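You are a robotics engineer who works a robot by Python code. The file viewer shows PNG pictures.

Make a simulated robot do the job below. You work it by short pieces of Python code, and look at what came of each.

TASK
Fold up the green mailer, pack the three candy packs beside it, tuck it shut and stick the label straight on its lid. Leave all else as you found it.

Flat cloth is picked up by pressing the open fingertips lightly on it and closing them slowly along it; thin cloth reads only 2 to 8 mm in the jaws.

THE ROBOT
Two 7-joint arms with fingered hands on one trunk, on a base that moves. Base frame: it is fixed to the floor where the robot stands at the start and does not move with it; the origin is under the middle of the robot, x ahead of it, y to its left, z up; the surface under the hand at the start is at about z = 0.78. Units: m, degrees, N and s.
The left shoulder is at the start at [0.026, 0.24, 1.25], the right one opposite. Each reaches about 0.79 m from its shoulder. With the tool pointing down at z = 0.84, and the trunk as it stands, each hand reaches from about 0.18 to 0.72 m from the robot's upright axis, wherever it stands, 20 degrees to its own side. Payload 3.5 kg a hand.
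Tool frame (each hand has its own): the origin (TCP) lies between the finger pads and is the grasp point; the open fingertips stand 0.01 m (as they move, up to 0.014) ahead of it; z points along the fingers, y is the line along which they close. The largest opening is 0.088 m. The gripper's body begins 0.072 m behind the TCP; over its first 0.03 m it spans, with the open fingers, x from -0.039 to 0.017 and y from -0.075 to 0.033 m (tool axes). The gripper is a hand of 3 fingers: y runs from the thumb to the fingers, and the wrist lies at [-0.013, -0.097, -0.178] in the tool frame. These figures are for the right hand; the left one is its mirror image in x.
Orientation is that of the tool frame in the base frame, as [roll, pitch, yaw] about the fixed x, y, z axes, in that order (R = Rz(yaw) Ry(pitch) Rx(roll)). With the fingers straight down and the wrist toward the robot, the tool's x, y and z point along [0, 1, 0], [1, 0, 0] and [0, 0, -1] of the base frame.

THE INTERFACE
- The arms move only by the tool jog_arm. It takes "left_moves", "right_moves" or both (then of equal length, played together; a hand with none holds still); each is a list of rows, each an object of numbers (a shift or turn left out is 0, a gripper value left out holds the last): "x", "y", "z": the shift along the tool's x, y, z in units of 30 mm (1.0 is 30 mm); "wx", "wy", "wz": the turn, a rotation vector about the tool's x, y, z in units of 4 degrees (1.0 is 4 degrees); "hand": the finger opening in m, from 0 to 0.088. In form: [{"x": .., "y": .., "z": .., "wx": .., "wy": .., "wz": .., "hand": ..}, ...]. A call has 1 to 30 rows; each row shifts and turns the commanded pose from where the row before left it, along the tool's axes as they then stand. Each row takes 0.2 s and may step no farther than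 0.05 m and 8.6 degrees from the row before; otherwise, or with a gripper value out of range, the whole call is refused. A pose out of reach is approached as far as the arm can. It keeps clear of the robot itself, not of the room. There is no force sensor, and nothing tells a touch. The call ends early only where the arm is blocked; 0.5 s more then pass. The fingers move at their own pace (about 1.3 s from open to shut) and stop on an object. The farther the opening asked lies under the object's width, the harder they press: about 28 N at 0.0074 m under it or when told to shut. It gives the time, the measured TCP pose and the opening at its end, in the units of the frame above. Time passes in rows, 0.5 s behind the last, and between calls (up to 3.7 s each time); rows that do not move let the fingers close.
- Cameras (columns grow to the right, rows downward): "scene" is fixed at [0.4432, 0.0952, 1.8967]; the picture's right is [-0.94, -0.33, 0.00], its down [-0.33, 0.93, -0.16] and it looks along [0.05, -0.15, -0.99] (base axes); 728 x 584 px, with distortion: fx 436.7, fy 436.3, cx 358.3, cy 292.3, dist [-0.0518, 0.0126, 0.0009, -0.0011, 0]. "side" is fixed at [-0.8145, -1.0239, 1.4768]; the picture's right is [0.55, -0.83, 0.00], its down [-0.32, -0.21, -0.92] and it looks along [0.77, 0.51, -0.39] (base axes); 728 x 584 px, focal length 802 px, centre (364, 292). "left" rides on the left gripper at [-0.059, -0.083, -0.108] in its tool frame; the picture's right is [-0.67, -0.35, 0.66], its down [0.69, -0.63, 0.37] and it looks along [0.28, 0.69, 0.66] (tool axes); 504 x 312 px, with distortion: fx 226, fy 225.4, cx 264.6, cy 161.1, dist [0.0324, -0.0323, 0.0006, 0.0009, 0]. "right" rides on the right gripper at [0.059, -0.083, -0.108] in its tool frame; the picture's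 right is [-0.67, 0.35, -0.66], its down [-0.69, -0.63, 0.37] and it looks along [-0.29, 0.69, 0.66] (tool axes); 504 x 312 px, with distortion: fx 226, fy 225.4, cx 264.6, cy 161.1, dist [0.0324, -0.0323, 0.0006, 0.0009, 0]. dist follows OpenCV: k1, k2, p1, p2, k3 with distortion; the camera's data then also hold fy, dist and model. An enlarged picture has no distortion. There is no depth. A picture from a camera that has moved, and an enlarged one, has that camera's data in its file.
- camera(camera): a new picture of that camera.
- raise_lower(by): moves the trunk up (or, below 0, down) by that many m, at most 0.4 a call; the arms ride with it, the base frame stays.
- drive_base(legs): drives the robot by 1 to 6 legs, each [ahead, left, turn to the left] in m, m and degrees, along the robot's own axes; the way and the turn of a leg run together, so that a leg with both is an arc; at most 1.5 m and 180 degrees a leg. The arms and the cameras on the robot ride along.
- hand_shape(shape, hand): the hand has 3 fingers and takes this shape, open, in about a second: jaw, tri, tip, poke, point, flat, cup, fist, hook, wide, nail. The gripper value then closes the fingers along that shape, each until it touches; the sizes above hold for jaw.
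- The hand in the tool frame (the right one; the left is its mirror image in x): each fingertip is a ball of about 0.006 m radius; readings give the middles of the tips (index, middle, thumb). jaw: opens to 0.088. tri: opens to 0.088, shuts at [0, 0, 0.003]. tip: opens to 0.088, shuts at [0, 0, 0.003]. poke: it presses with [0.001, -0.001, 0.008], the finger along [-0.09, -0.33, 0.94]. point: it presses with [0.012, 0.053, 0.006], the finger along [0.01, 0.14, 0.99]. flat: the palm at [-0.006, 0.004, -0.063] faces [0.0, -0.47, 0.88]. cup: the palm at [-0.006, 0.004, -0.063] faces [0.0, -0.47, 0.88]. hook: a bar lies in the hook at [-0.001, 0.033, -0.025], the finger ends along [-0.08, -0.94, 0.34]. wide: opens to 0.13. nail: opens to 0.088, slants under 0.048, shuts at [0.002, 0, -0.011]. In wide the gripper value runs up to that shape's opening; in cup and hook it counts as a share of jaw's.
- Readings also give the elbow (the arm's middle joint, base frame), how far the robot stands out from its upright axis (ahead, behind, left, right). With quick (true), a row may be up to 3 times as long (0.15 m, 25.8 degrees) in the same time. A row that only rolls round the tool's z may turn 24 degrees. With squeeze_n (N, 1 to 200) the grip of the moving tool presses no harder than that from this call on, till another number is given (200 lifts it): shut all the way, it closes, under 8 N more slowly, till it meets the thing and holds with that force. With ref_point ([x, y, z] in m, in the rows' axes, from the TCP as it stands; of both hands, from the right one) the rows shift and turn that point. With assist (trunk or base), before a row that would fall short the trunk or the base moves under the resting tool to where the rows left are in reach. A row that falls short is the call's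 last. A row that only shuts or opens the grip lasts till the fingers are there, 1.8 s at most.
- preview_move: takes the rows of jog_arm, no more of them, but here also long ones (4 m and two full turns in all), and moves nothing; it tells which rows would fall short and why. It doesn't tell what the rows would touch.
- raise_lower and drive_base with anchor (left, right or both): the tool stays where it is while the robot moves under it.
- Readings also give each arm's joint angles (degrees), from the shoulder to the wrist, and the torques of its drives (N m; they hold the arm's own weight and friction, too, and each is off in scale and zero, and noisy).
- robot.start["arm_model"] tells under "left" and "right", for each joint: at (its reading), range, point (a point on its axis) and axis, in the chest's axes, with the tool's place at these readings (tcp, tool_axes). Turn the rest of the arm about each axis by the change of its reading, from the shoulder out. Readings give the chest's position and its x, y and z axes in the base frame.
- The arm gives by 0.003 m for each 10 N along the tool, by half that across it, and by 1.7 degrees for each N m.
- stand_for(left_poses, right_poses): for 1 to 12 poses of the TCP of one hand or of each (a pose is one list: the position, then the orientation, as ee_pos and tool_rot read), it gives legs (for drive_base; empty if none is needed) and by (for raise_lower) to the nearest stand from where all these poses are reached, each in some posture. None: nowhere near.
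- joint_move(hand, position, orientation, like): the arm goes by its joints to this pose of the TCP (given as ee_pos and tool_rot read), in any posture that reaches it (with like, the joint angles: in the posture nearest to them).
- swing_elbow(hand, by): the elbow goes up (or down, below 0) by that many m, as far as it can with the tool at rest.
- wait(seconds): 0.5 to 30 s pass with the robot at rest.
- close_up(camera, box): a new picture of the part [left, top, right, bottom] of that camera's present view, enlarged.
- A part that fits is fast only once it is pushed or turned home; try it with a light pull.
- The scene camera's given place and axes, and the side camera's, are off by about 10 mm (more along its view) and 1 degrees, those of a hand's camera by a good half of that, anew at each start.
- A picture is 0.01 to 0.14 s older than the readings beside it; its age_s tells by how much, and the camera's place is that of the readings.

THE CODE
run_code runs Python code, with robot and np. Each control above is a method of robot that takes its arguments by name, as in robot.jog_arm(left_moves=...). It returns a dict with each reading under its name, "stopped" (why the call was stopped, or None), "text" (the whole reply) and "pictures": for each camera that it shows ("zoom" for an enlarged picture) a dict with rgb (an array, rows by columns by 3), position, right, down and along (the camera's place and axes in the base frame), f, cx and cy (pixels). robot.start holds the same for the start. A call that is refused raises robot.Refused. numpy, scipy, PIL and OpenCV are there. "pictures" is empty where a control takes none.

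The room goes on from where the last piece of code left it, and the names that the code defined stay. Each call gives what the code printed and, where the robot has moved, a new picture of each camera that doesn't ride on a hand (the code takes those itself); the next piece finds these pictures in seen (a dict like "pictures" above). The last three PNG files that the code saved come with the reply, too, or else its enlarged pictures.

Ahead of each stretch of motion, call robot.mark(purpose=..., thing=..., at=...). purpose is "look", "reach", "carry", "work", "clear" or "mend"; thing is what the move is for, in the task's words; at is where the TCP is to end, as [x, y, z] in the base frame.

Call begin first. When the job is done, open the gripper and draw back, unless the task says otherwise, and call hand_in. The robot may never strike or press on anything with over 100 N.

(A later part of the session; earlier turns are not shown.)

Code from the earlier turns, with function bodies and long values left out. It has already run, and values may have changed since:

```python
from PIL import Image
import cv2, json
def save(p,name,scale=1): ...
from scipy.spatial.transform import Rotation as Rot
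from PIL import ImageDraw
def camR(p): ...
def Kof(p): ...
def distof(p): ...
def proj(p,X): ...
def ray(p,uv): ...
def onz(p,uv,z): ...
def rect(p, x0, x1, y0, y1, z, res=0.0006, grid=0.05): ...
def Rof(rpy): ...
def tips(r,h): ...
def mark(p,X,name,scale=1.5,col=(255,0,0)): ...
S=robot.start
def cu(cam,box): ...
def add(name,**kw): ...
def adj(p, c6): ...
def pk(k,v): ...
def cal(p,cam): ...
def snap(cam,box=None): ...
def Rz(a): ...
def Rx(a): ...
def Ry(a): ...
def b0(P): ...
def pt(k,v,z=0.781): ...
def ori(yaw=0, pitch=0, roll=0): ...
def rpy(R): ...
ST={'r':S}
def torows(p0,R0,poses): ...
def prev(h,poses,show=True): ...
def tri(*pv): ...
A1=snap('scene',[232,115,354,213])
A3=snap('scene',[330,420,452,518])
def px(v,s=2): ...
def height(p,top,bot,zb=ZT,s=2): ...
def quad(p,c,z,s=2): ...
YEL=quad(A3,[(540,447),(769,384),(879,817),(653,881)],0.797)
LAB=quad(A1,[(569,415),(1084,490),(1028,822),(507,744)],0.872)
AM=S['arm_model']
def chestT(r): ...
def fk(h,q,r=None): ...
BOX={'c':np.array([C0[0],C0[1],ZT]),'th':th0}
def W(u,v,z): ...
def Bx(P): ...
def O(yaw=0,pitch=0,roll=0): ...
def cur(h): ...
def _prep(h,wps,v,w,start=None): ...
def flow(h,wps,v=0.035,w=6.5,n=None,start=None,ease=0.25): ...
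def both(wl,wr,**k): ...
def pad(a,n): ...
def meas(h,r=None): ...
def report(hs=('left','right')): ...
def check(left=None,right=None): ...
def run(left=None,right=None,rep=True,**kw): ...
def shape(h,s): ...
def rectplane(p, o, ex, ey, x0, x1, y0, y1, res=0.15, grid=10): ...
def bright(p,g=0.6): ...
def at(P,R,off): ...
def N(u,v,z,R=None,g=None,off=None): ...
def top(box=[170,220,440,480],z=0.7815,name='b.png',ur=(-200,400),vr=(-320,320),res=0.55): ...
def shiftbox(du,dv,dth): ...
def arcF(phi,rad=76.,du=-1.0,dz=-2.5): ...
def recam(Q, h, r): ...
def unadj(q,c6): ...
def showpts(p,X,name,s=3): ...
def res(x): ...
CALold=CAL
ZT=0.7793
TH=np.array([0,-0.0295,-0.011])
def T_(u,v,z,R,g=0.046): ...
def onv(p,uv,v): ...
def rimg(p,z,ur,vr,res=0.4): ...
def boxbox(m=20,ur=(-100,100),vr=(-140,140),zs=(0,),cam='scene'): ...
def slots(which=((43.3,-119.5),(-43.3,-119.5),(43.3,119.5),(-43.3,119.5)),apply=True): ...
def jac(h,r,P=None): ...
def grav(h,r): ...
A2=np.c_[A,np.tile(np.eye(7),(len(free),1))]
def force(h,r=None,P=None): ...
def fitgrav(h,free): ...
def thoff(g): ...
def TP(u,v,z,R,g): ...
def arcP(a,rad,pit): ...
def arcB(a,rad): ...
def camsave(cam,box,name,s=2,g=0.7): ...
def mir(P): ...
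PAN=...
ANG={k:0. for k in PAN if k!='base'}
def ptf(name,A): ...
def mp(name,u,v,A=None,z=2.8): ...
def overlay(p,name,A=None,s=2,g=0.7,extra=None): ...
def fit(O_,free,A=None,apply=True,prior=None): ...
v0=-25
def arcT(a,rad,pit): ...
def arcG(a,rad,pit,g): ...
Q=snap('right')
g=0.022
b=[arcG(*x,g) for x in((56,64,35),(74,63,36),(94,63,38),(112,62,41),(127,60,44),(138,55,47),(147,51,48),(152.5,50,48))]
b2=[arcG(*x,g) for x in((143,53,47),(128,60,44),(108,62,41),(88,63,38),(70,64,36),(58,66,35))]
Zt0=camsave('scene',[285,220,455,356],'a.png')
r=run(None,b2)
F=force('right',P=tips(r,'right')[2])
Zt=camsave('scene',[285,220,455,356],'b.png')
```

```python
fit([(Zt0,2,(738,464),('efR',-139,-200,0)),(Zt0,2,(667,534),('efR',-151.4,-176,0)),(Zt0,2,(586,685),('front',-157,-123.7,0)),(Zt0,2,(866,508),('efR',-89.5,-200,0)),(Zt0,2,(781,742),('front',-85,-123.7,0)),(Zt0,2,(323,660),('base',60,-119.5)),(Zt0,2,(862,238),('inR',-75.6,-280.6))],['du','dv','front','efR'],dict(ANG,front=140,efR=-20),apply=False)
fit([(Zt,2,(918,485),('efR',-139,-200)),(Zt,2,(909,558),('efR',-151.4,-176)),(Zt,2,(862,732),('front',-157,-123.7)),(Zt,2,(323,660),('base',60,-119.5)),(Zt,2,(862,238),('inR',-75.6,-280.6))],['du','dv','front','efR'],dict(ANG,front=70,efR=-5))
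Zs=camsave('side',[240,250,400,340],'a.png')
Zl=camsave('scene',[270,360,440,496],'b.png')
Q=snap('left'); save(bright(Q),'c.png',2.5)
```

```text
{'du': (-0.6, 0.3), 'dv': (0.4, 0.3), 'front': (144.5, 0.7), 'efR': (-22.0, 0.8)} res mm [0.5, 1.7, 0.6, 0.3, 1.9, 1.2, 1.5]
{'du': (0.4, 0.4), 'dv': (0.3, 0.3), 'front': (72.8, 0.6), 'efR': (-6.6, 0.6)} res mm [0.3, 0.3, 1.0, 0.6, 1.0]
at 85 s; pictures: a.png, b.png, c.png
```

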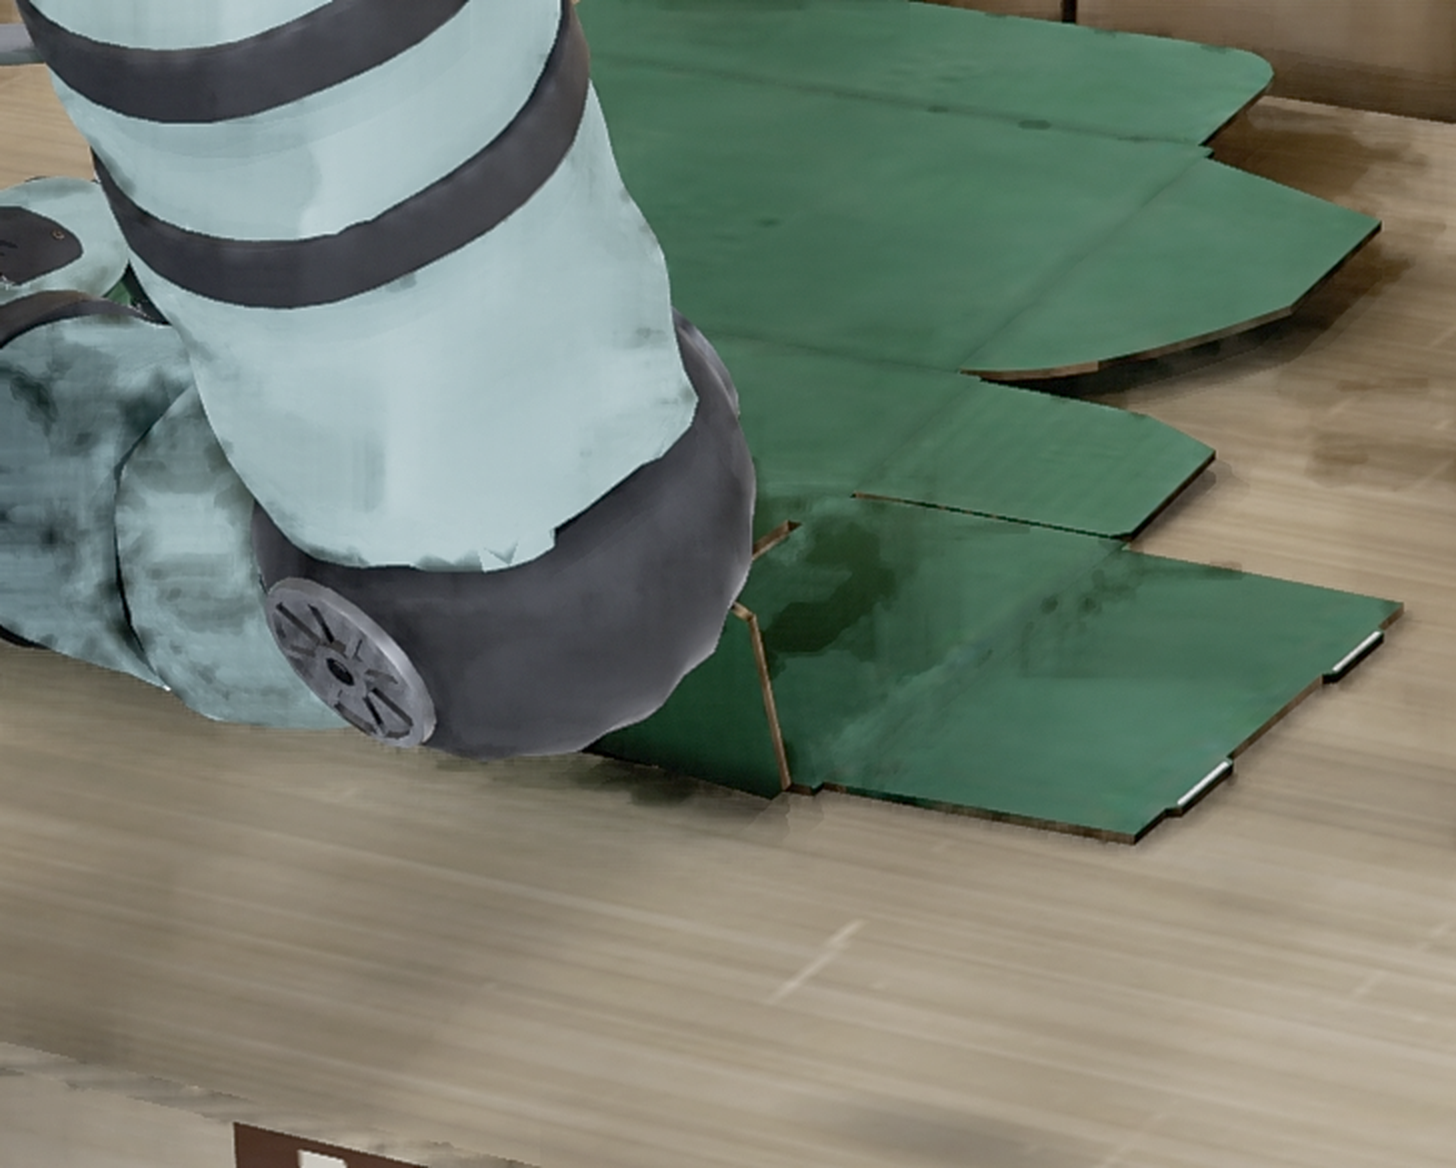

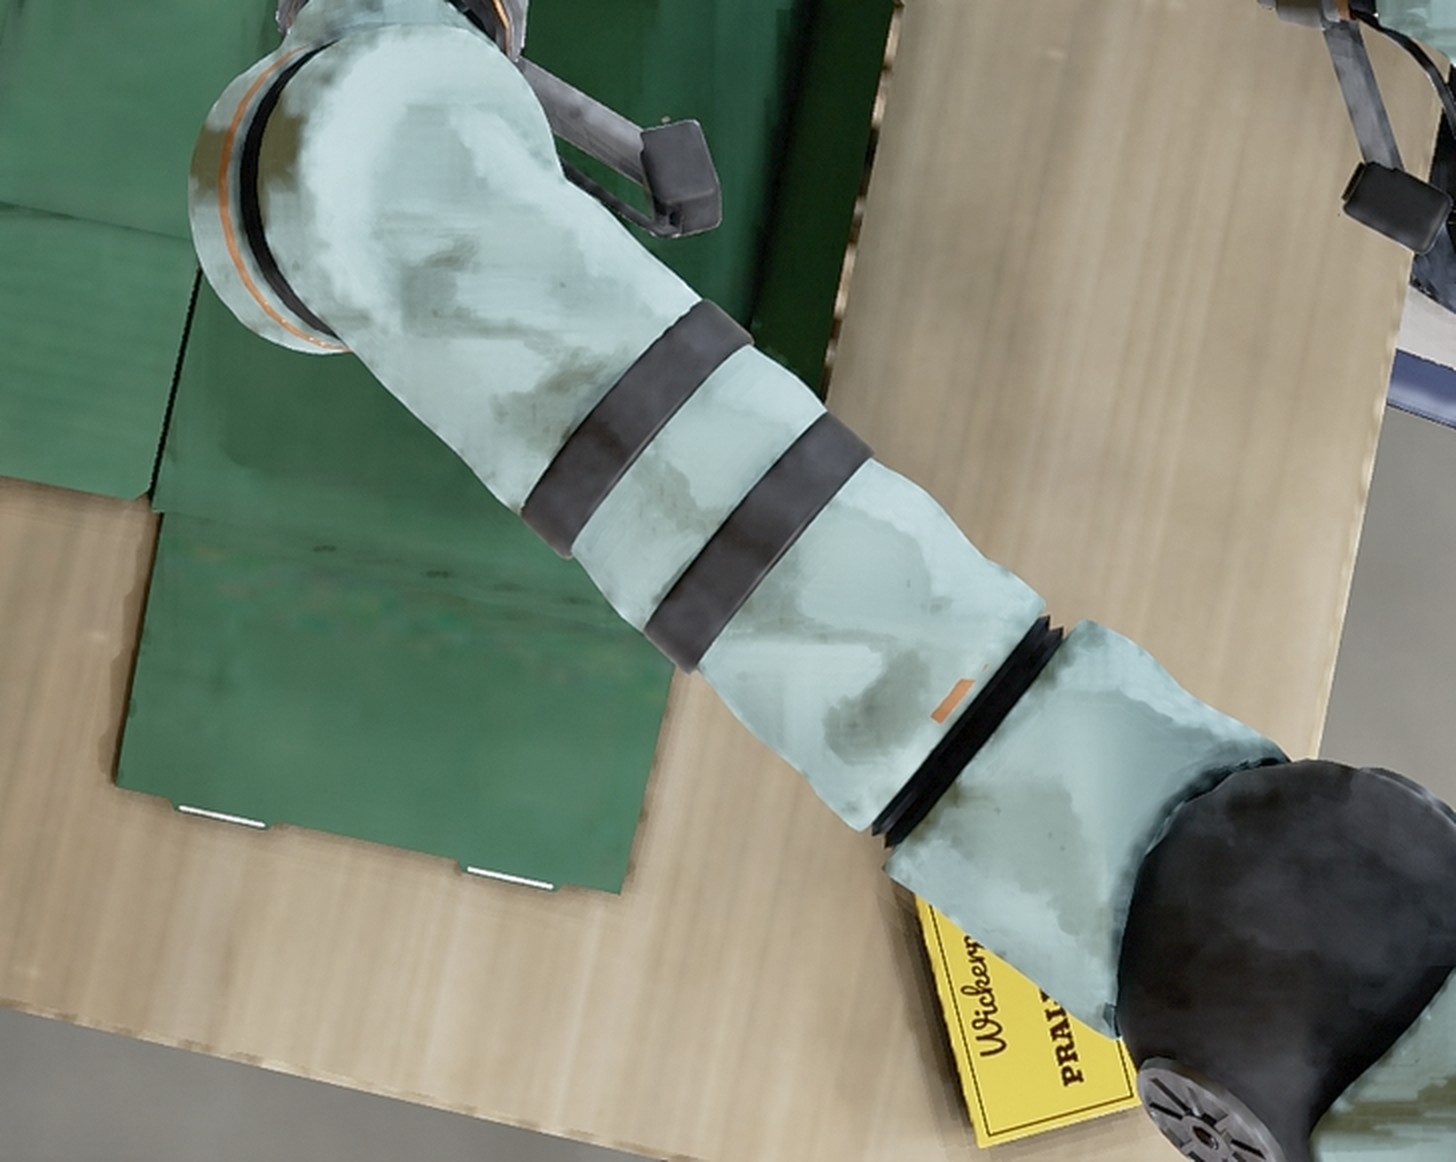

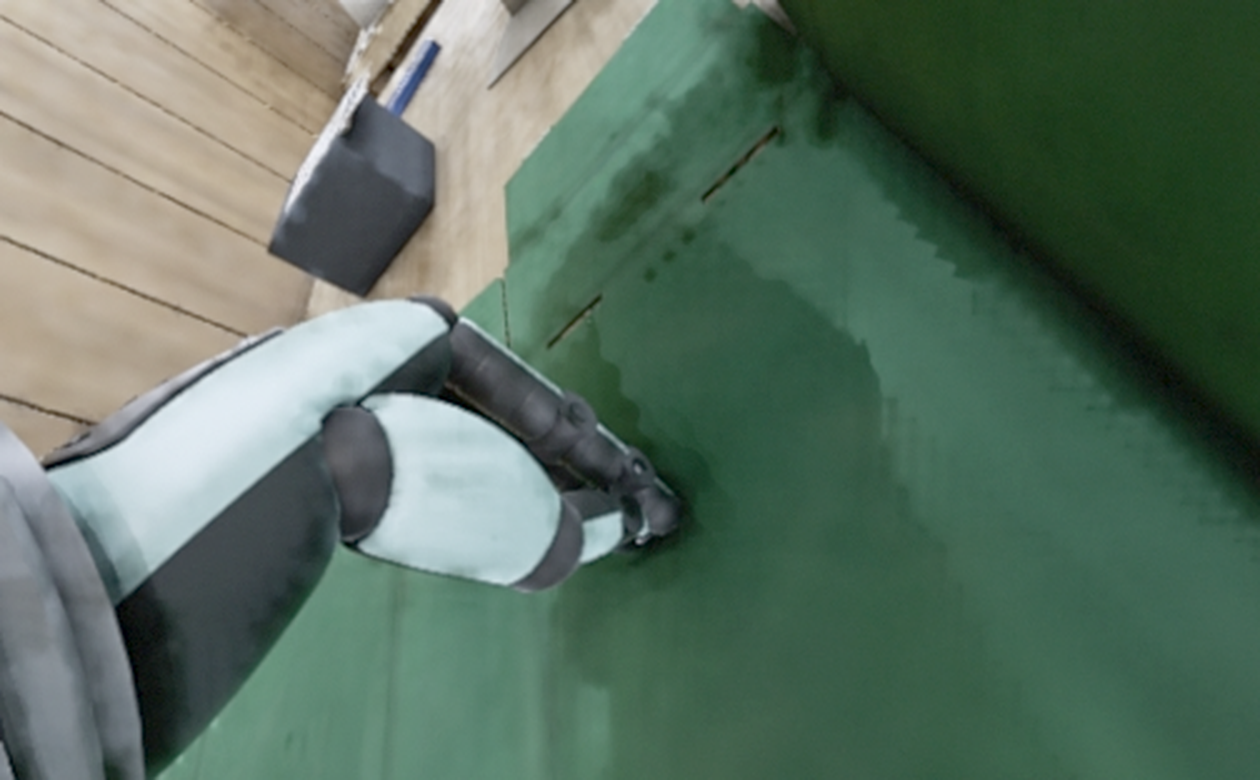

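```python
def lerp(g,xs,Ps): Ps=np.array(Ps,float); return np.array([np.interp(g,xs,Ps[:,i]) for i in range(3)])
def handsph(h,shp,g):
    S_=[]
    def chain(nm,pts,rs,step=7):
        for (a,ra),(b,rb) in zip(zip(pts,rs),list(zip(pts,rs))[1:]):
            a=np.array(a,float); b=np.array(b,float); n=max(1,int(np.linalg.norm(b-a)/max(step,0.7*min(ra,rb))))
            for t in np.arange(n)/n: S_.append((nm,a+(b-a)*t,ra+(rb-ra)*t))
        S_.append((nm,np.array(pts[-1],float),rs[-1]))
    if shp=='nail' and g<0.07:
        xs=[0,0.046,0.07]
        tt=lerp(g,xs,[(0,-5,-10),(0,-27.5,-9.5),(0,-41,2)]); ti=lerp(g,xs,[(0,-23,-21),(0,-45,-22),(0,-45,-18)]); tm=lerp(g,xs,[(0,-28,-47),(0,-41,-48),(0,-38,-44)])
        it=lerp(g,xs,[(0,5,-10),(0,27,-9.5),(0,41,2)]); idp=lerp(g,xs,[(1,19,-18),(1,41,-18),(1,46,-12)]); ip=lerp(g,xs,[(3,33,-30),(3,50,-34),(3,47,-31)])
    else:
        xs=[0,0.088]
        tt=lerp(g,xs,[(0,-6.5,3),(0,-50,2)]); ti=lerp(g,xs,[(0,-12,-16),(0,-45,-17)]); tm=lerp(g,xs,[(0,-24,-42),(0,-38,-43)])
        x0=5 if shp=='jaw' else 0
        it=lerp(g,xs,[(x0,6.5,3),(x0,49,2.5)]); idp=lerp(g,xs,[(x0,12,-11),(x0,51,-12)]); ip=lerp(g,xs,[(5,19,-29),(5,47,-31)])
    chain('ttip',[tt],[6.5]); chain('thumb',[tt+(ti-tt)*0.45,ti,tm,(2,-22,-72)],[6.5,8,9.5,14])
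    chain('itip',[it],[6.5]); chain('index',[it+(idp-it)*0.5,idp,ip,(5,27,-62)],[6.5,7.5,8,9])
    if shp=='jaw':
        d=np.array([-14,0.5,0.5]); chain('mtip',[it+d],[6.5]); chain('middle',[it+d+(idp-it)*0.5,idp+d,ip+d*1.3,(-15,27,-62)],[6.5,7.5,8,9])
    else: chain('middle',[(-7,-3,-39),(-9,8,-27),(-12,27,-31),(-15,27,-62)],[6.5,7.5,8,9])
    for x in(3,-14): chain('palm',[(x,20,-66),(x-3,-45,-108)],[12,14])
    ax=np.array([0,0.639,0.769]); c=np.array([-13,-57,-128.])
    for t in np.arange(0,360,36): S_.append(('ring',c+26*(np.cos(np.radians(t))*np.array([1,0,0])+np.sin(np.radians(t))*np.array([0,0.769,-0.639])),15))
    chain('wrist',[(-13,-75,-152),(-13,-97,-178)],[36,46])
    chain('cam',[(64,-91,-116),(20,-72,-128)],[20,10])
    P=np.array([s[1] for s in S_])/1000
    if h=='left': P[:,0]*=-1
    return [s[0] for s in S_],P,np.array([s[2] for s in S_])/1000
SHP={'left':'jaw','right':'nail'}
def drawsph(p,name,items,s=2):
    im=Image.fromarray(bright(p,0.75)['rgb']); im=im.resize((int(im.width*s),int(im.height*s)),Image.LANCZOS); d=ImageDraw.Draw(im)
    for P,rs in items:
        for (u,v),X,r_ in zip((proj(p,P)+.5)*s,P,rs):
            k=r_/np.linalg.norm(X-p['position'])*p['f']*s
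            if u>-1000: d.ellipse([u-k,v-k,u+k,v+k],outline=(255,0,0))
    im.save(name)
def nowsph(h,r=None,shp=None,g=None):
    r=r or ST['r']; p,R=meas(h,r); n,P,rs=handsph(h,shp or SHP[h],r[h+'_gripper_width'] if g is None else g); return p+P@R.T,rs
Zq=snap('scene',[280,280,490,448]); drawsph(Zq,'a.png',[nowsph('left'),nowsph('right')])
Qr=snap('right'); drawsph(Qr,'b.png',[nowsph('left')],2.5)
drawsph(cal(S['pictures']['side'],'side'),'c.png',[nowsph('right',S,'jaw')],5); Image.open('c.png').crop((1350,550,1900,1250)).save('c.png')
```

```text
at 85 s; pictures: a.png, b.png, c.png
```

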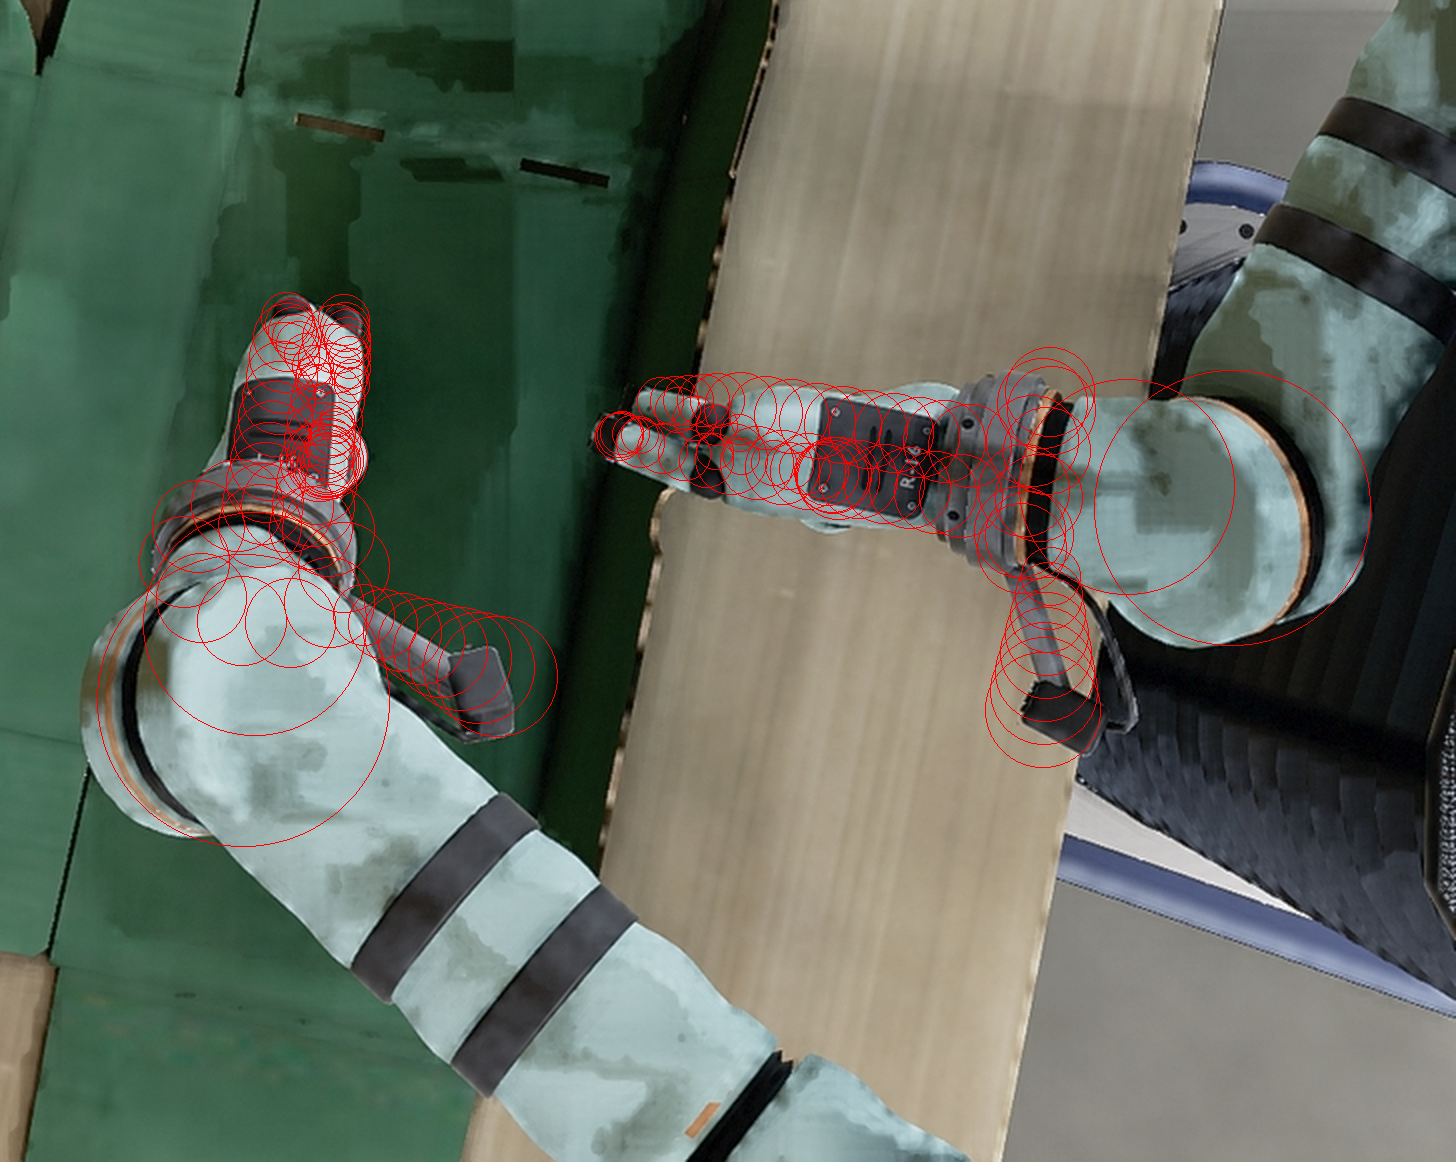

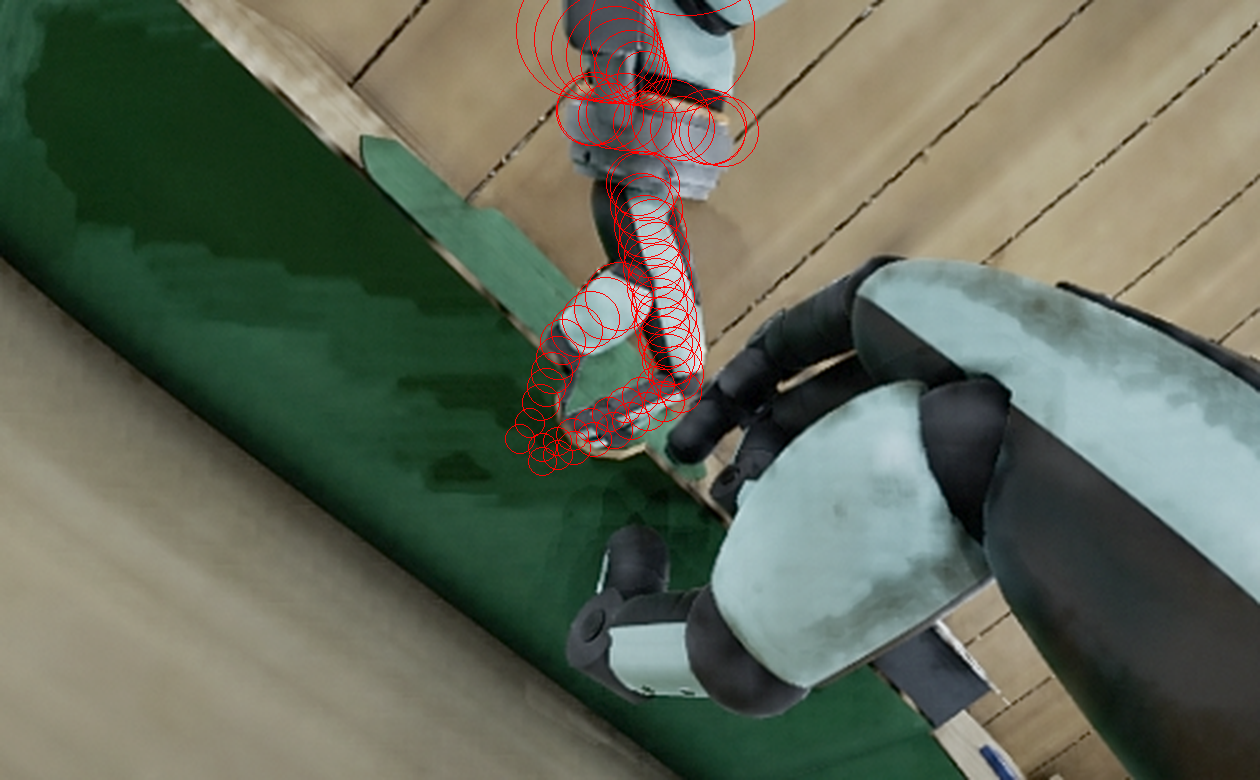

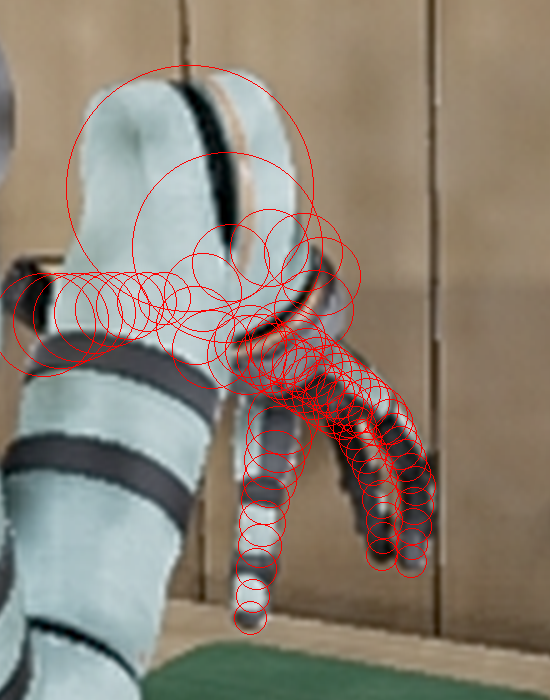

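```python
_hs=handsph
from functools import lru_cache
@lru_cache(4000)
def _hs2(h,shp,gi):
    n,P,rs=_hs(h,shp,gi/1000); P=P.copy(); rs=rs.copy(); n=np.array(n); s=1 if h=='right' else -1
    P[n=='ring']+=np.array([2*s,8,9])/1000; rs[n=='ring']=0.013
    i=np.where(n=='cam')[0]; P[i]+=np.array([-4*s,4,0])/1000; rs[i]*=0.85
    P[n=='palm']+=np.array([2*s,0,0])/1000
    return n,P,rs
def handsph(h,shp,g): return _hs2(h,shp,int(round(g*1000)))
A1c=cal(unadj(A1,CALold['scene']),'scene'); A2c=cal(unadj(A2,CALold['scene']),'scene'); A3c=cal(unadj(A3,CALold['scene']),'scene')
DISP=onz(A1c,px([(470,312),(955,382),(866,890),(370,820)]),0.852); LAB=onz(A1c,px([(569,415),(1084,490),(1028,822),(507,744)]),0.853)
BLc,TLc,BRc=np.array([0.4603,-0.2859,0.784]),np.array([0.6053,-0.3241,1.0458]),np.array([0.3497,-0.6956,0.788])
ENV={'card':np.array([BLc,TLc,BRc+TLc-BLc,BRc]),'disp':DISP,'label':LAB,'yellow':YEL}
for i in range(4):
    a_,b_=DISP[i],DISP[(i+1)%4]; ENV['disp%d'%i]=np.array([a_,b_,[b_[0],b_[1],ZT],[a_[0],a_[1],ZT]])
def polydist(P,V):
    n=np.cross(V[1]-V[0],V[-1]-V[0]); n/=np.linalg.norm(n); d=(P-V[0])@n
    e=np.roll(V,-1,0)-V; w=P[:,None]-V[None]
    t=np.clip((w*e).sum(2)/(e*e).sum(1),0,1); de=np.linalg.norm(w-t[...,None]*e,axis=2).min(1)
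    c=np.cross(e[None],w)@n; ins=(c>=-1e-6).all(1)|(c<=1e-6).all(1)
    return np.where(ins,np.abs(d),de)
HULL={k:np.array(v[3],float)[cv2.convexHull(np.array(v[3],np.float32),returnPoints=False).ravel()] for k,v in PAN.items()}
def panels(A):
    out={}; Rb=Rz(BOX['th'])
    for k,H in HULL.items():
        R,t=ptf(k,A); out[k]=BOX['c']+((np.c_[H,np.full(len(H),1.4)]@R.T+t)/1000)@Rb.T
    return out
def ik(h,p,R,q,r=None,it=25):
    q=np.array(q,float); lo,hi=np.array(AM[h]['range']).T
    for _ in range(it):
        pp,RR,pts,axs=fk(h,q,r); e=np.r_[p-pp,0.25*Rot.from_matrix(R@RR.T).as_rotvec()]
        if np.linalg.norm(e)<3e-4: break
        J=np.vstack([np.cross(axs,pp-pts).T,0.25*axs.T]); wq=np.where((q<lo+4)|(q>hi-4),0.15,1.0)
        Jw=J*wq; dq=wq*(Jw.T@np.linalg.solve(Jw@Jw.T+1e-4*np.eye(6),e)); dq*=min(1,0.3/np.abs(dq).max())
        q=np.clip(q+np.degrees(dq),lo+1,hi-1)
    return q,np.linalg.norm(e),pts
def body(h,pose,shp=None,pts=None):
    n,P,rs=handsph(h,shp or SHP[h],pose[2]); P=pose[0]+P@pose[1].T
    if pts is not None:
        F=np.linspace(pts[5],pts[3],9)[1:]; U=np.linspace(pts[3],pts[1],5)[1:4]
        n=np.r_[n,['fore']*8,['upper']*3]; P=np.vstack([P,F,U]); rs=np.r_[rs,np.linspace(.040,.047,8),[.055]*3]
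    return n,P,rs
def clear(bd,A=None,other=None,skip=(),env=True):
    n,P,rs=bd; out=[]
    O_={**(panels(A) if A is not None else {}),**(ENV if env else {})}
    ds={k:polydist(P,V)-rs-(0.0014 if k in PAN else 0) for k,V in O_.items()}
    ds['table']=P[:,2]-ZT-rs
    if other is not None: ds['other']=(np.linalg.norm(P[:,None]-other[1][None],axis=2)-other[2][None]).min(1)-rs
    for k,d in ds.items():
        d=d.copy()
        for a,b_ in skip:
            if b_ in(k,'*'): d[(n==a) if a!='*' else slice(None)]=9
        i=np.argmin(d); out.append((round(float(d[i])*1000,1),str(n[i]),k))
    return sorted(out)
def sim(left=None,right=None,As=None,skip=(),thr=8,q0=None,shp=None,r=None,every=1,show=True):
    P={'left':left or [cur('left')],'right':right or [cur('right')]}; n=max(len(v) for v in P.values()); P={h:pad(v,n) for h,v in P.items()}
    q={h:np.array((q0 or {}).get(h,ST['r'][h+'_joint angles']),float) for h in P}
    for i in range(n):
        bd={}; er={}
        for h in P:
            q[h],er[h],pts=ik(h,P[h][i][0],P[h][i][1],q[h],r); bd[h]=body(h,P[h][i],(shp or {}).get(h),pts)
        if i%every and i<n-1: continue
        A=ANG if As is None else (As if isinstance(As,dict) else As[min(i,len(As)-1)]); s=''
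        for h,o in(('left','right'),('right','left')):
            c=[x for x in clear(bd[h],A,bd[o],[k[1:] for k in skip if k[0]==h[0]]) if x[0]<thr][:4]
            if c or er[h]>0.002: s+=' %s%s %s'%(h[0].upper(),' SHORT %.0f'%(er[h]*1000) if er[h]>0.002 else '',' '.join('%s/%s:%.0f'%(x[1],x[2],x[0]) for x in c))
        if s and show: print(i,s)
    if show: print({h:np.round(v).tolist() for h,v in q.items()})
    return q
sim(thr=15)
print(DISP,LAB,BOX)
for P_,o in((W(255-55,-178,12),O(60,30)),(W(255-55,-178,12),O(45,35)),(W(255,-178,12),O(60,30))):
    r_=robot.stand_for(right_poses=[list(at(P_,o,TH))+list(rpy(o))]); print(r_['text'])
```

```text
Traceback (most recent call last):
  File "code50", line 12, in <module>
    A1c=cal(unadj(A1,CALold['scene']),'scene'); A2c=cal(unadj(A2,CALold['scene']),'scene'); A3c=cal(unadj(A3,CALold['scene']),'scene')
                                                        ~~~~~^^^^^^^^^^^^^^^^^^^^
  File "code20", line 3, in unadj
    R=Rot.from_rotvec(c6[3:]).as_matrix()@camR(q); p=dict(q); p['right'],p['down'],p['along']=R
                                          ~~~~^^^
  File "code4", line 4, in camR
    def camR(p): return np.array([p['right'],p['down'],p['along']],float)
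                                  ~^^^^^^^^^
IndexError: only integers, slices (`:`), ellipsis (`...`), numpy.newaxis (`None`) and integer or boolean arrays are valid indices
at 85 s; pictures: none, as the robot has not moved
```

```python
PD=snap('scene',[232,115,354,213]); PP=snap('scene',[232,40,354,138])
DISP=onz(PD,px([(470,312),(955,382),(866,890),(370,820)]),0.852); LAB=onz(PD,px([(569,415),(1084,490),(1028,822),(507,744)]),0.853)
BLc,TLc,BRc=np.array([0.4603,-0.2859,0.784]),np.array([0.6053,-0.3241,1.0458]),np.array([0.3497,-0.6956,0.788])
ENV={'card':np.array([BLc,TLc,BRc+TLc-BLc,BRc]),'disp':DISP,'label':LAB,'yellow':YEL}
for i in range(4):
    a_,b_=DISP[i],DISP[(i+1)%4]; ENV['disp%d'%i]=np.array([a_,b_,[b_[0],b_[1],ZT],[a_[0],a_[1],ZT]])
def polydist(P,V):
    n=np.cross(V[1]-V[0],V[len(V)//2+(len(V)==4)]-V[0]); n/=np.linalg.norm(n); d=(P-V[0])@n
    e=np.roll(V,-1,0)-V; w=P[:,None]-V[None]
    t=np.clip((w*e).sum(2)/(e*e).sum(1),0,1); de=np.linalg.norm(w-t[...,None]*e,axis=2).min(1)
    c=np.cross(e[None],w)@n; ins=(c>=-1e-7).all(1)|(c<=1e-7).all(1)
    return np.where(ins,np.abs(d),de)
HULL={k:np.array(v[3],float)[cv2.convexHull(np.array(v[3],np.float32),returnPoints=False).ravel()] for k,v in PAN.items()}
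def panels(A):
    out={}; Rb=Rz(BOX['th'])
    for k,H in HULL.items():
        R,t=ptf(k,A); out[k]=BOX['c']+((np.c_[H,np.full(len(H),1.4)]@R.T+t)/1000)@Rb.T
    return out
def ik(h,p,R,q,r=None,it=25):
    q=np.array(q,float); lo,hi=np.array(AM[h]['range']).T
    for _ in range(it):
        pp,RR,pts,axs=fk(h,q,r); e=np.r_[p-pp,0.25*Rot.from_matrix(R@RR.T).as_rotvec()]
        if np.linalg.norm(e)<3e-4: break
        J=np.vstack([np.cross(axs,pp-pts).T,0.25*axs.T]); wq=np.where((q<lo+4)|(q>hi-4),0.15,1.0)
        Jw=J*wq; dq=wq*(Jw.T@np.linalg.solve(Jw@Jw.T+1e-4*np.eye(6),e)); dq*=min(1,0.3/np.abs(dq).max())
        q=np.clip(q+np.degrees(dq),lo+1,hi-1)
    return q,np.linalg.norm(e),pts
def body(h,pose,shp=None,pts=None):
    n,P,rs=handsph(h,shp or SHP[h],pose[2]); P=pose[0]+P@pose[1].T
    if pts is not None:
        F=np.linspace(pts[5],pts[3],9)[1:]; U=np.linspace(pts[3],pts[1],5)[1:4]
        n=np.r_[n,['fore']*8,['upper']*3]; P=np.vstack([P,F,U]); rs=np.r_[rs,np.linspace(.040,.047,8),[.055]*3]
    return n,P,rs
def clear(bd,A=None,other=None,skip=(),env=True):
    n,P,rs=bd; out=[]
    O_={**(panels(A) if A is not None else {}),**(ENV if env else {})}
    ds={k:polydist(P,V)-rs-(0.0014 if k in PAN else 0) for k,V in O_.items()}
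    ds['table']=P[:,2]-ZT-rs
    if other is not None: ds['other']=(np.linalg.norm(P[:,None]-other[1][None],axis=2)-other[2][None]).min(1)-rs
    for k,d in ds.items():
        d=d.copy()
        for a,b_ in skip:
            if b_ in(k,'*'): d[(n==a) if a!='*' else slice(None)]=9
        i=np.argmin(d); out.append((round(float(d[i])*1000,1),str(n[i]),k))
    return sorted(out)
def sim(left=None,right=None,As=None,skip=(),thr=8,q0=None,shp=None,r=None,every=1,show=True):
    P={'left':left or [cur('left')],'right':right or [cur('right')]}; n=max(len(v) for v in P.values()); P={h:pad(v,n) for h,v in P.items()}
    q={h:np.array((q0 or {}).get(h,ST['r'][h+'_joint angles']),float) for h in P}
    for i in range(n):
        bd={}; er={}
        for h in P:
            q[h],er[h],pts=ik(h,P[h][i][0],P[h][i][1],q[h],r); bd[h]=body(h,P[h][i],(shp or {}).get(h),pts)
        if i%every and i<n-1: continue
        A=ANG if As is None else (As if isinstance(As,dict) else As[min(i,len(As)-1)]); s=''
        for h,o in(('left','right'),('right','left')):
            c=[x for x in clear(bd[h],A,bd[o],[k[1:] for k in skip if k[0]==h[0]]) if x[0]<thr][:4]
            if c or er[h]>0.002: s+=' %s%s %s'%(h[0].upper(),' SHORT %.0f'%(er[h]*1000) if er[h]>0.002 else '',' '.join('%s/%s:%.0f'%(x[1],x[2],x[0]) for x in c))
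        if s and show: print(i,s)
    if show: print({h:np.round(v).tolist() for h,v in q.items()})
    return q
ANG['efL']=-6.6
sim(thr=15)
print(DISP,LAB,BOX)
for P_,o in((W(255-55,-178,12),O(60,30)),(W(255-55,-178,12),O(45,35)),(W(255,-178,12),O(60,30))):
    r_=robot.stand_for(right_poses=[[float(x) for x in list(at(P_,o,TH))+list(rpy(o))]]); print(r_['text'])
```

```text
0  L mtip/table:-9 middle/base:-5 R middle/front:2
{'left': [43.0, 13.0, -26.0, 45.0, 84.0, -69.0, -48.0], 'right': [28.0, 8.0, -73.0, 86.0, -23.0, -83.0, 113.0]}
[[ 0.83078235 -0.33919715  0.852     ]
 [ 0.72411592 -0.35824673  0.852     ]
 [ 0.70314038 -0.24233992  0.852     ]
 [ 0.81050515 -0.22253669  0.852     ]] [[ 0.80146821 -0.32331357  0.853     ]
 [ 0.68867941 -0.34334998  0.853     ]
 [ 0.67484124 -0.26781896  0.853     ]
 [ 0.78801936 -0.24801154  0.853     ]] {'c': array([0.50189127, 0.10513838, 0.7793    ]), 'th': np.float64(7.391596549696605)}
legs: [[0.15, 0.0, 0.0]]
by: -0.2
legs: [[0.15, 0.0, 0.0]]
by: -0.2
legs: [[0.15, 0.0, 0.0], [0.0, 0.0, 15.0]]
by: -0.2
at 85 s; pictures: scene, side, 169_zoom.png, 170_zoom.png
```

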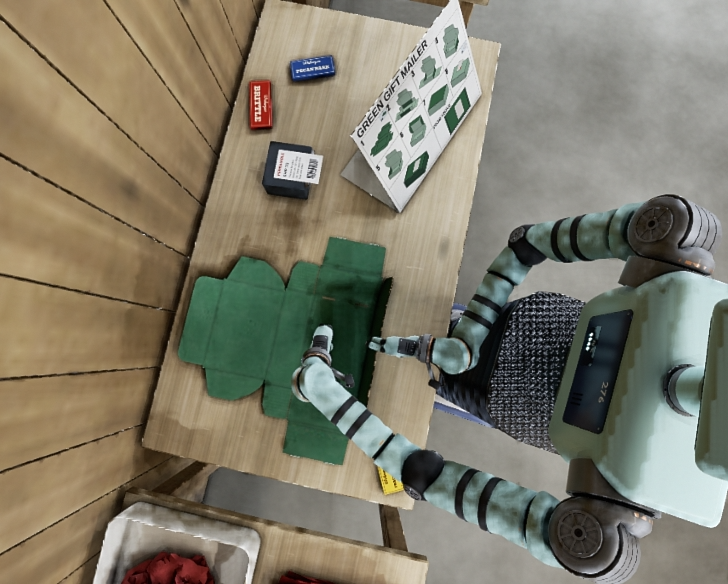

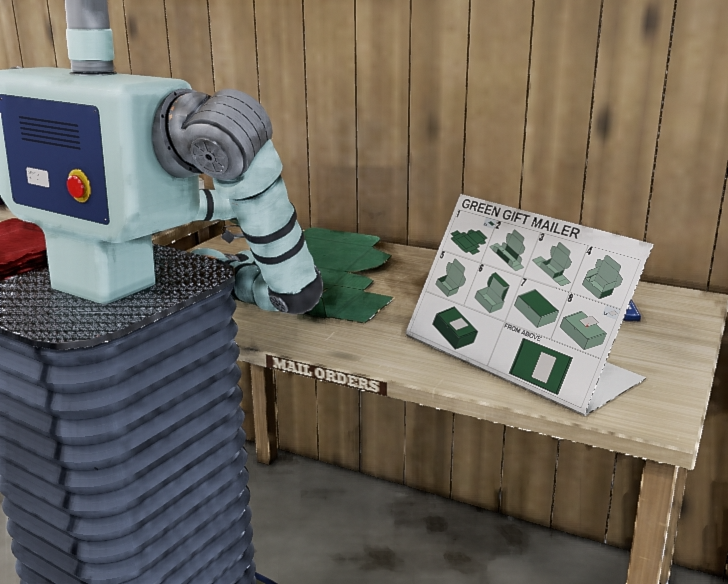

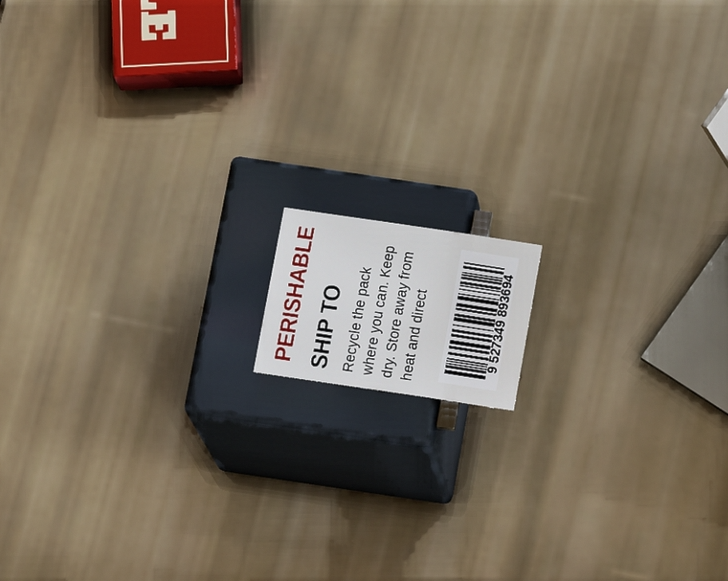

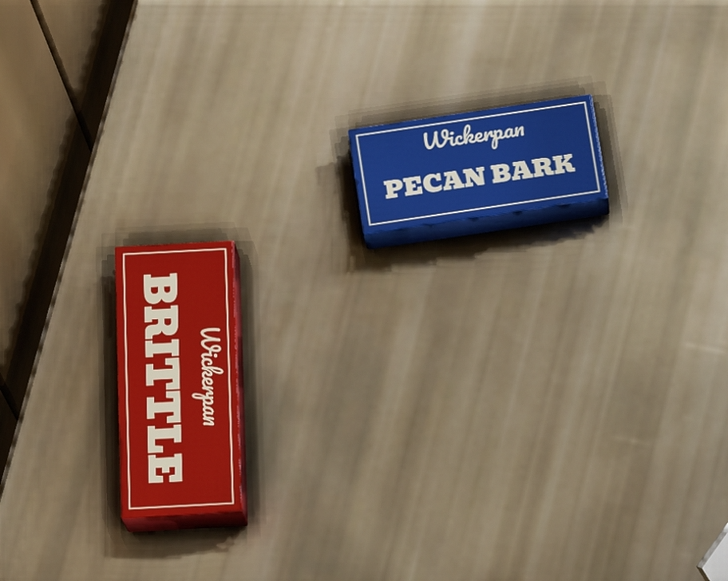

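```python
import copy, itertools
BOXreal=copy.deepcopy(BOX)
shiftbox(-60,0,0)
def lidA(th): return dict(ANG,back=th,lid=min(12,th*0.3))
res_=[]
qR=ST['r']['right_joint angles']
for yaw,pit,rol,u in itertools.product((20,45,70,90),(0,12,24),(-20,-10,0),(-45,-30)):
    R=O(yaw,pit,rol); pose=(at(W(u,95,9.5),R,np.array([0,0,0.003])),R,0.0)
    q,e,pts=ik('right',pose[0],R,qR,it=60); bd=body('right',pose,'jaw',pts)
    c0=[c for c in clear(bd,dict(ANG,back=5)) if c[2] not in('base','table')][0]
    m=90
    for th in range(95,140,3):
        c=[c for c in clear(bd,lidA(th),env=False) if c[2] in('back','lid','tuck','flL','flR','ebL','ebR')][0]
        if c[0]<6: break
        m=th
    res_.append((m,yaw,pit,rol,u,c0,c,round(e*1000)))
for x in sorted([x for x in res_ if x[5][0]>4],key=lambda x:-x[0])[:12]: print(x)
qL=ST['r']['left_joint angles']
for yaw,pit,rol in itertools.product((-30,-50,-70),(25,),(0,20,35)):
    R=O(yaw,pit,0); R=Rot.from_rotvec(-np.radians(rol)*Rz(BOX['th'])[:,1]).as_matrix()@R
    p=at(W(265,168,8),R,TH); w=p+R@[0.013,-0.097,-0.178]
    print(yaw,pit,rol,np.round(w,3),'dist',round(np.linalg.norm(w-[0.025,0.241,1.25]),3),clear(body('left',(p,R,0.046),'nail'),ANG)[:4])
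BOX=BOXreal
```

```text
(128, 20, 12, -20, -30, (10.6, 'palm', 'front'), (-9.0, 'wrist', 'tuck'), 0)
(125, 20, 12, -10, -30, (13.8, 'ring', 'front'), (-3.2, 'wrist', 'tuck'), 0)
(125, 20, 12, 0, -45, (7.7, 'thumb', 'front'), (0.3, 'wrist', 'tuck'), 0)
(125, 45, 12, -20, -30, (8.3, 'ring', 'front'), (-7.0, 'fore', 'tuck'), 0)
(122, 20, 0, -20, -45, (11.8, 'thumb', 'front'), (-5.3, 'wrist', 'tuck'), 0)
(122, 20, 12, 0, -30, (11.0, 'ring', 'front'), (5.4, 'wrist', 'tuck'), 0)
(122, 45, 0, -20, -45, (8.5, 'thumb', 'front'), (-8.4, 'wrist', 'tuck'), 0)
(122, 45, 12, -10, -45, (6.8, 'thumb', 'front'), (2.1, 'fore', 'tuck'), 0)
(122, 45, 12, -10, -30, (10.0, 'ring', 'front'), (-8.5, 'fore', 'tuck'), 0)
(119, 20, 0, -20, -30, (17.8, 'index', 'outL'), (-0.7, 'wrist', 'tuck'), 18)
(119, 20, 0, -10, -45, (14.9, 'thumb', 'front'), (-1.7, 'wrist', 'tuck'), 0)
(119, 45, 0, -20, -30, (16.3, 'index', 'outL'), (-3.9, 'wrist', 'tuck'), 0)
-30 25 0 [0.567 0.361 0.91 ] dist 0.651 [(-5.5, 'thumb', 'flL'), (1.0, 'ttip', 'table'), (20.2, 'itip', 'lid'), (25.1, 'index', 'tuck')]
-30 25 20 [0.532 0.356 0.866] dist 0.646 [(-7.5, 'thumb', 'flL'), (-2.3, 'thumb', 'table'), (10.6, 'cam', 'ebL'), (28.3, 'itip', 'lid')]
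-30 25 35 [0.516 0.354 0.826] dist 0.659 [(-16.4, 'cam', 'ebL'), (-16.1, 'cam', 'table'), (-8.5, 'thumb', 'flL'), (6.6, 'wrist', 'inL')]
-50 25 0 [0.595 0.397 0.91 ] dist 0.682 [(-4.5, 'thumb', 'flL'), (1.0, 'ttip', 'table'), (8.7, 'itip', 'lid'), (18.5, 'index', 'tuck')]
-50 25 20 [0.558 0.392 0.877] dist 0.668 [(-6.0, 'thumb', 'flL'), (-0.9, 'thumb', 'table'), (12.4, 'cam', 'ebL'), (17.2, 'itip', 'lid')]
-50 25 35 [0.539 0.39  0.845] dist 0.671 [(-14.1, 'cam', 'ebL'), (-12.9, 'cam', 'table'), (-4.8, 'thumb', 'flL'), (22.3, 'itip', 'lid')]
-70 25 0 [0.635 0.421 0.91 ] dist 0.721 [(-2.3, 'thumb', 'flL'), (1.0, 'ttip', 'table'), (4.9, 'itip', 'lid'), (28.0, 'itip', 'tuck')]
-70 25 20 [0.595 0.416 0.891] dist 0.696 [(-2.4, 'thumb', 'flL'), (1.0, 'thumb', 'table'), (10.1, 'itip', 'lid'), (37.6, 'itip', 'tuck')]
-70 25 35 [0.571 0.413 0.869] dist 0.687 [(-2.2, 'cam', 'table'), (-2.1, 'thumb', 'flL'), (12.0, 'itip', 'lid'), (22.5, 'cam', 'ebL')]
at 85 s; pictures: none, as the robot has not moved
```

```python
def sf(h,P,o):
    return robot.stand_for(**{h+'_poses':[[float(x) for x in list(P)+list(rpy(o))]]})['text'].replace('\n',' ')
for x in(0.7,0.75,0.8,0.85,0.9): print(x,sf('right',[x,-0.24,0.80],ori(0,30)))
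print(sf('right',[0.92,-0.457,0.79],ori(22,20)),sf('right',[0.82,-0.61,0.79],ori(-62,10)))
R=O(-40,25); p=at(W(265-60,168,8),R,TH); print(sf('left',p,R)); prev('left',[(p+[0,0,0.1],R),(p,R)])
print(ST['r']['text'][-420:])
Zk=camsave('side',[0,200,480,584],'a.png',1.5)
```

```text
0.7 legs: [] by: -0.2
0.75 legs: [] by: -0.3
0.8 legs: [] by: -0.3
0.85 legs: [[0.15, 0.0, 0.0]] by: -0.2
0.9 legs: [[0.15, 0.0, 0.0], [0.0, 0.0, 15.0]] by: -0.2
legs: [[0.15, -0.225, 0.0], [0.0, 0.0, 30.0]] by: -0.2 legs: [[0.15, -0.15, 0.0], [0.0, 0.0, 15.0]] by: -0.2
legs: [] by: -0.3
left hand would fall short: row 1, 2 (row 1: the arm is stretched; short by 0.057 m and 9.0 degrees; the last pose is in reach with the trunk moved by -0.15 m; with assist the robot looks for a place from which the rows are in reach)
left fingertips at the last pose, as now bent (base frame): [[0.704, 0.276, 0.789], [0.713, 0.285, 0.79], [0.709, 0.279, 0.792]]
ght_joint torques: [7.41, -3.59, 2.93, 3.92, -0.45, -0.34, 0.12]
right_elbow: [0.1612, -0.248, 0.9784]
right joints allow a turn about the tool's z of: [30.0, -150.0]
trunk travel left (down, up): [-0.325, 0.129]
robot x, y, heading: [-0.0015, -0.0044, 0.2]
stands out: [0.564, 0.23, 0.349, 0.313]
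chest position: [-0.0181, -0.0001, 1.2496]
chest axes: [[0.999, 0.0, -0.044], [0.0, 1.0, -0.0002], [0.044, 0.0002, 0.999]]
at 85 s; pictures: scene, side, a.png
```

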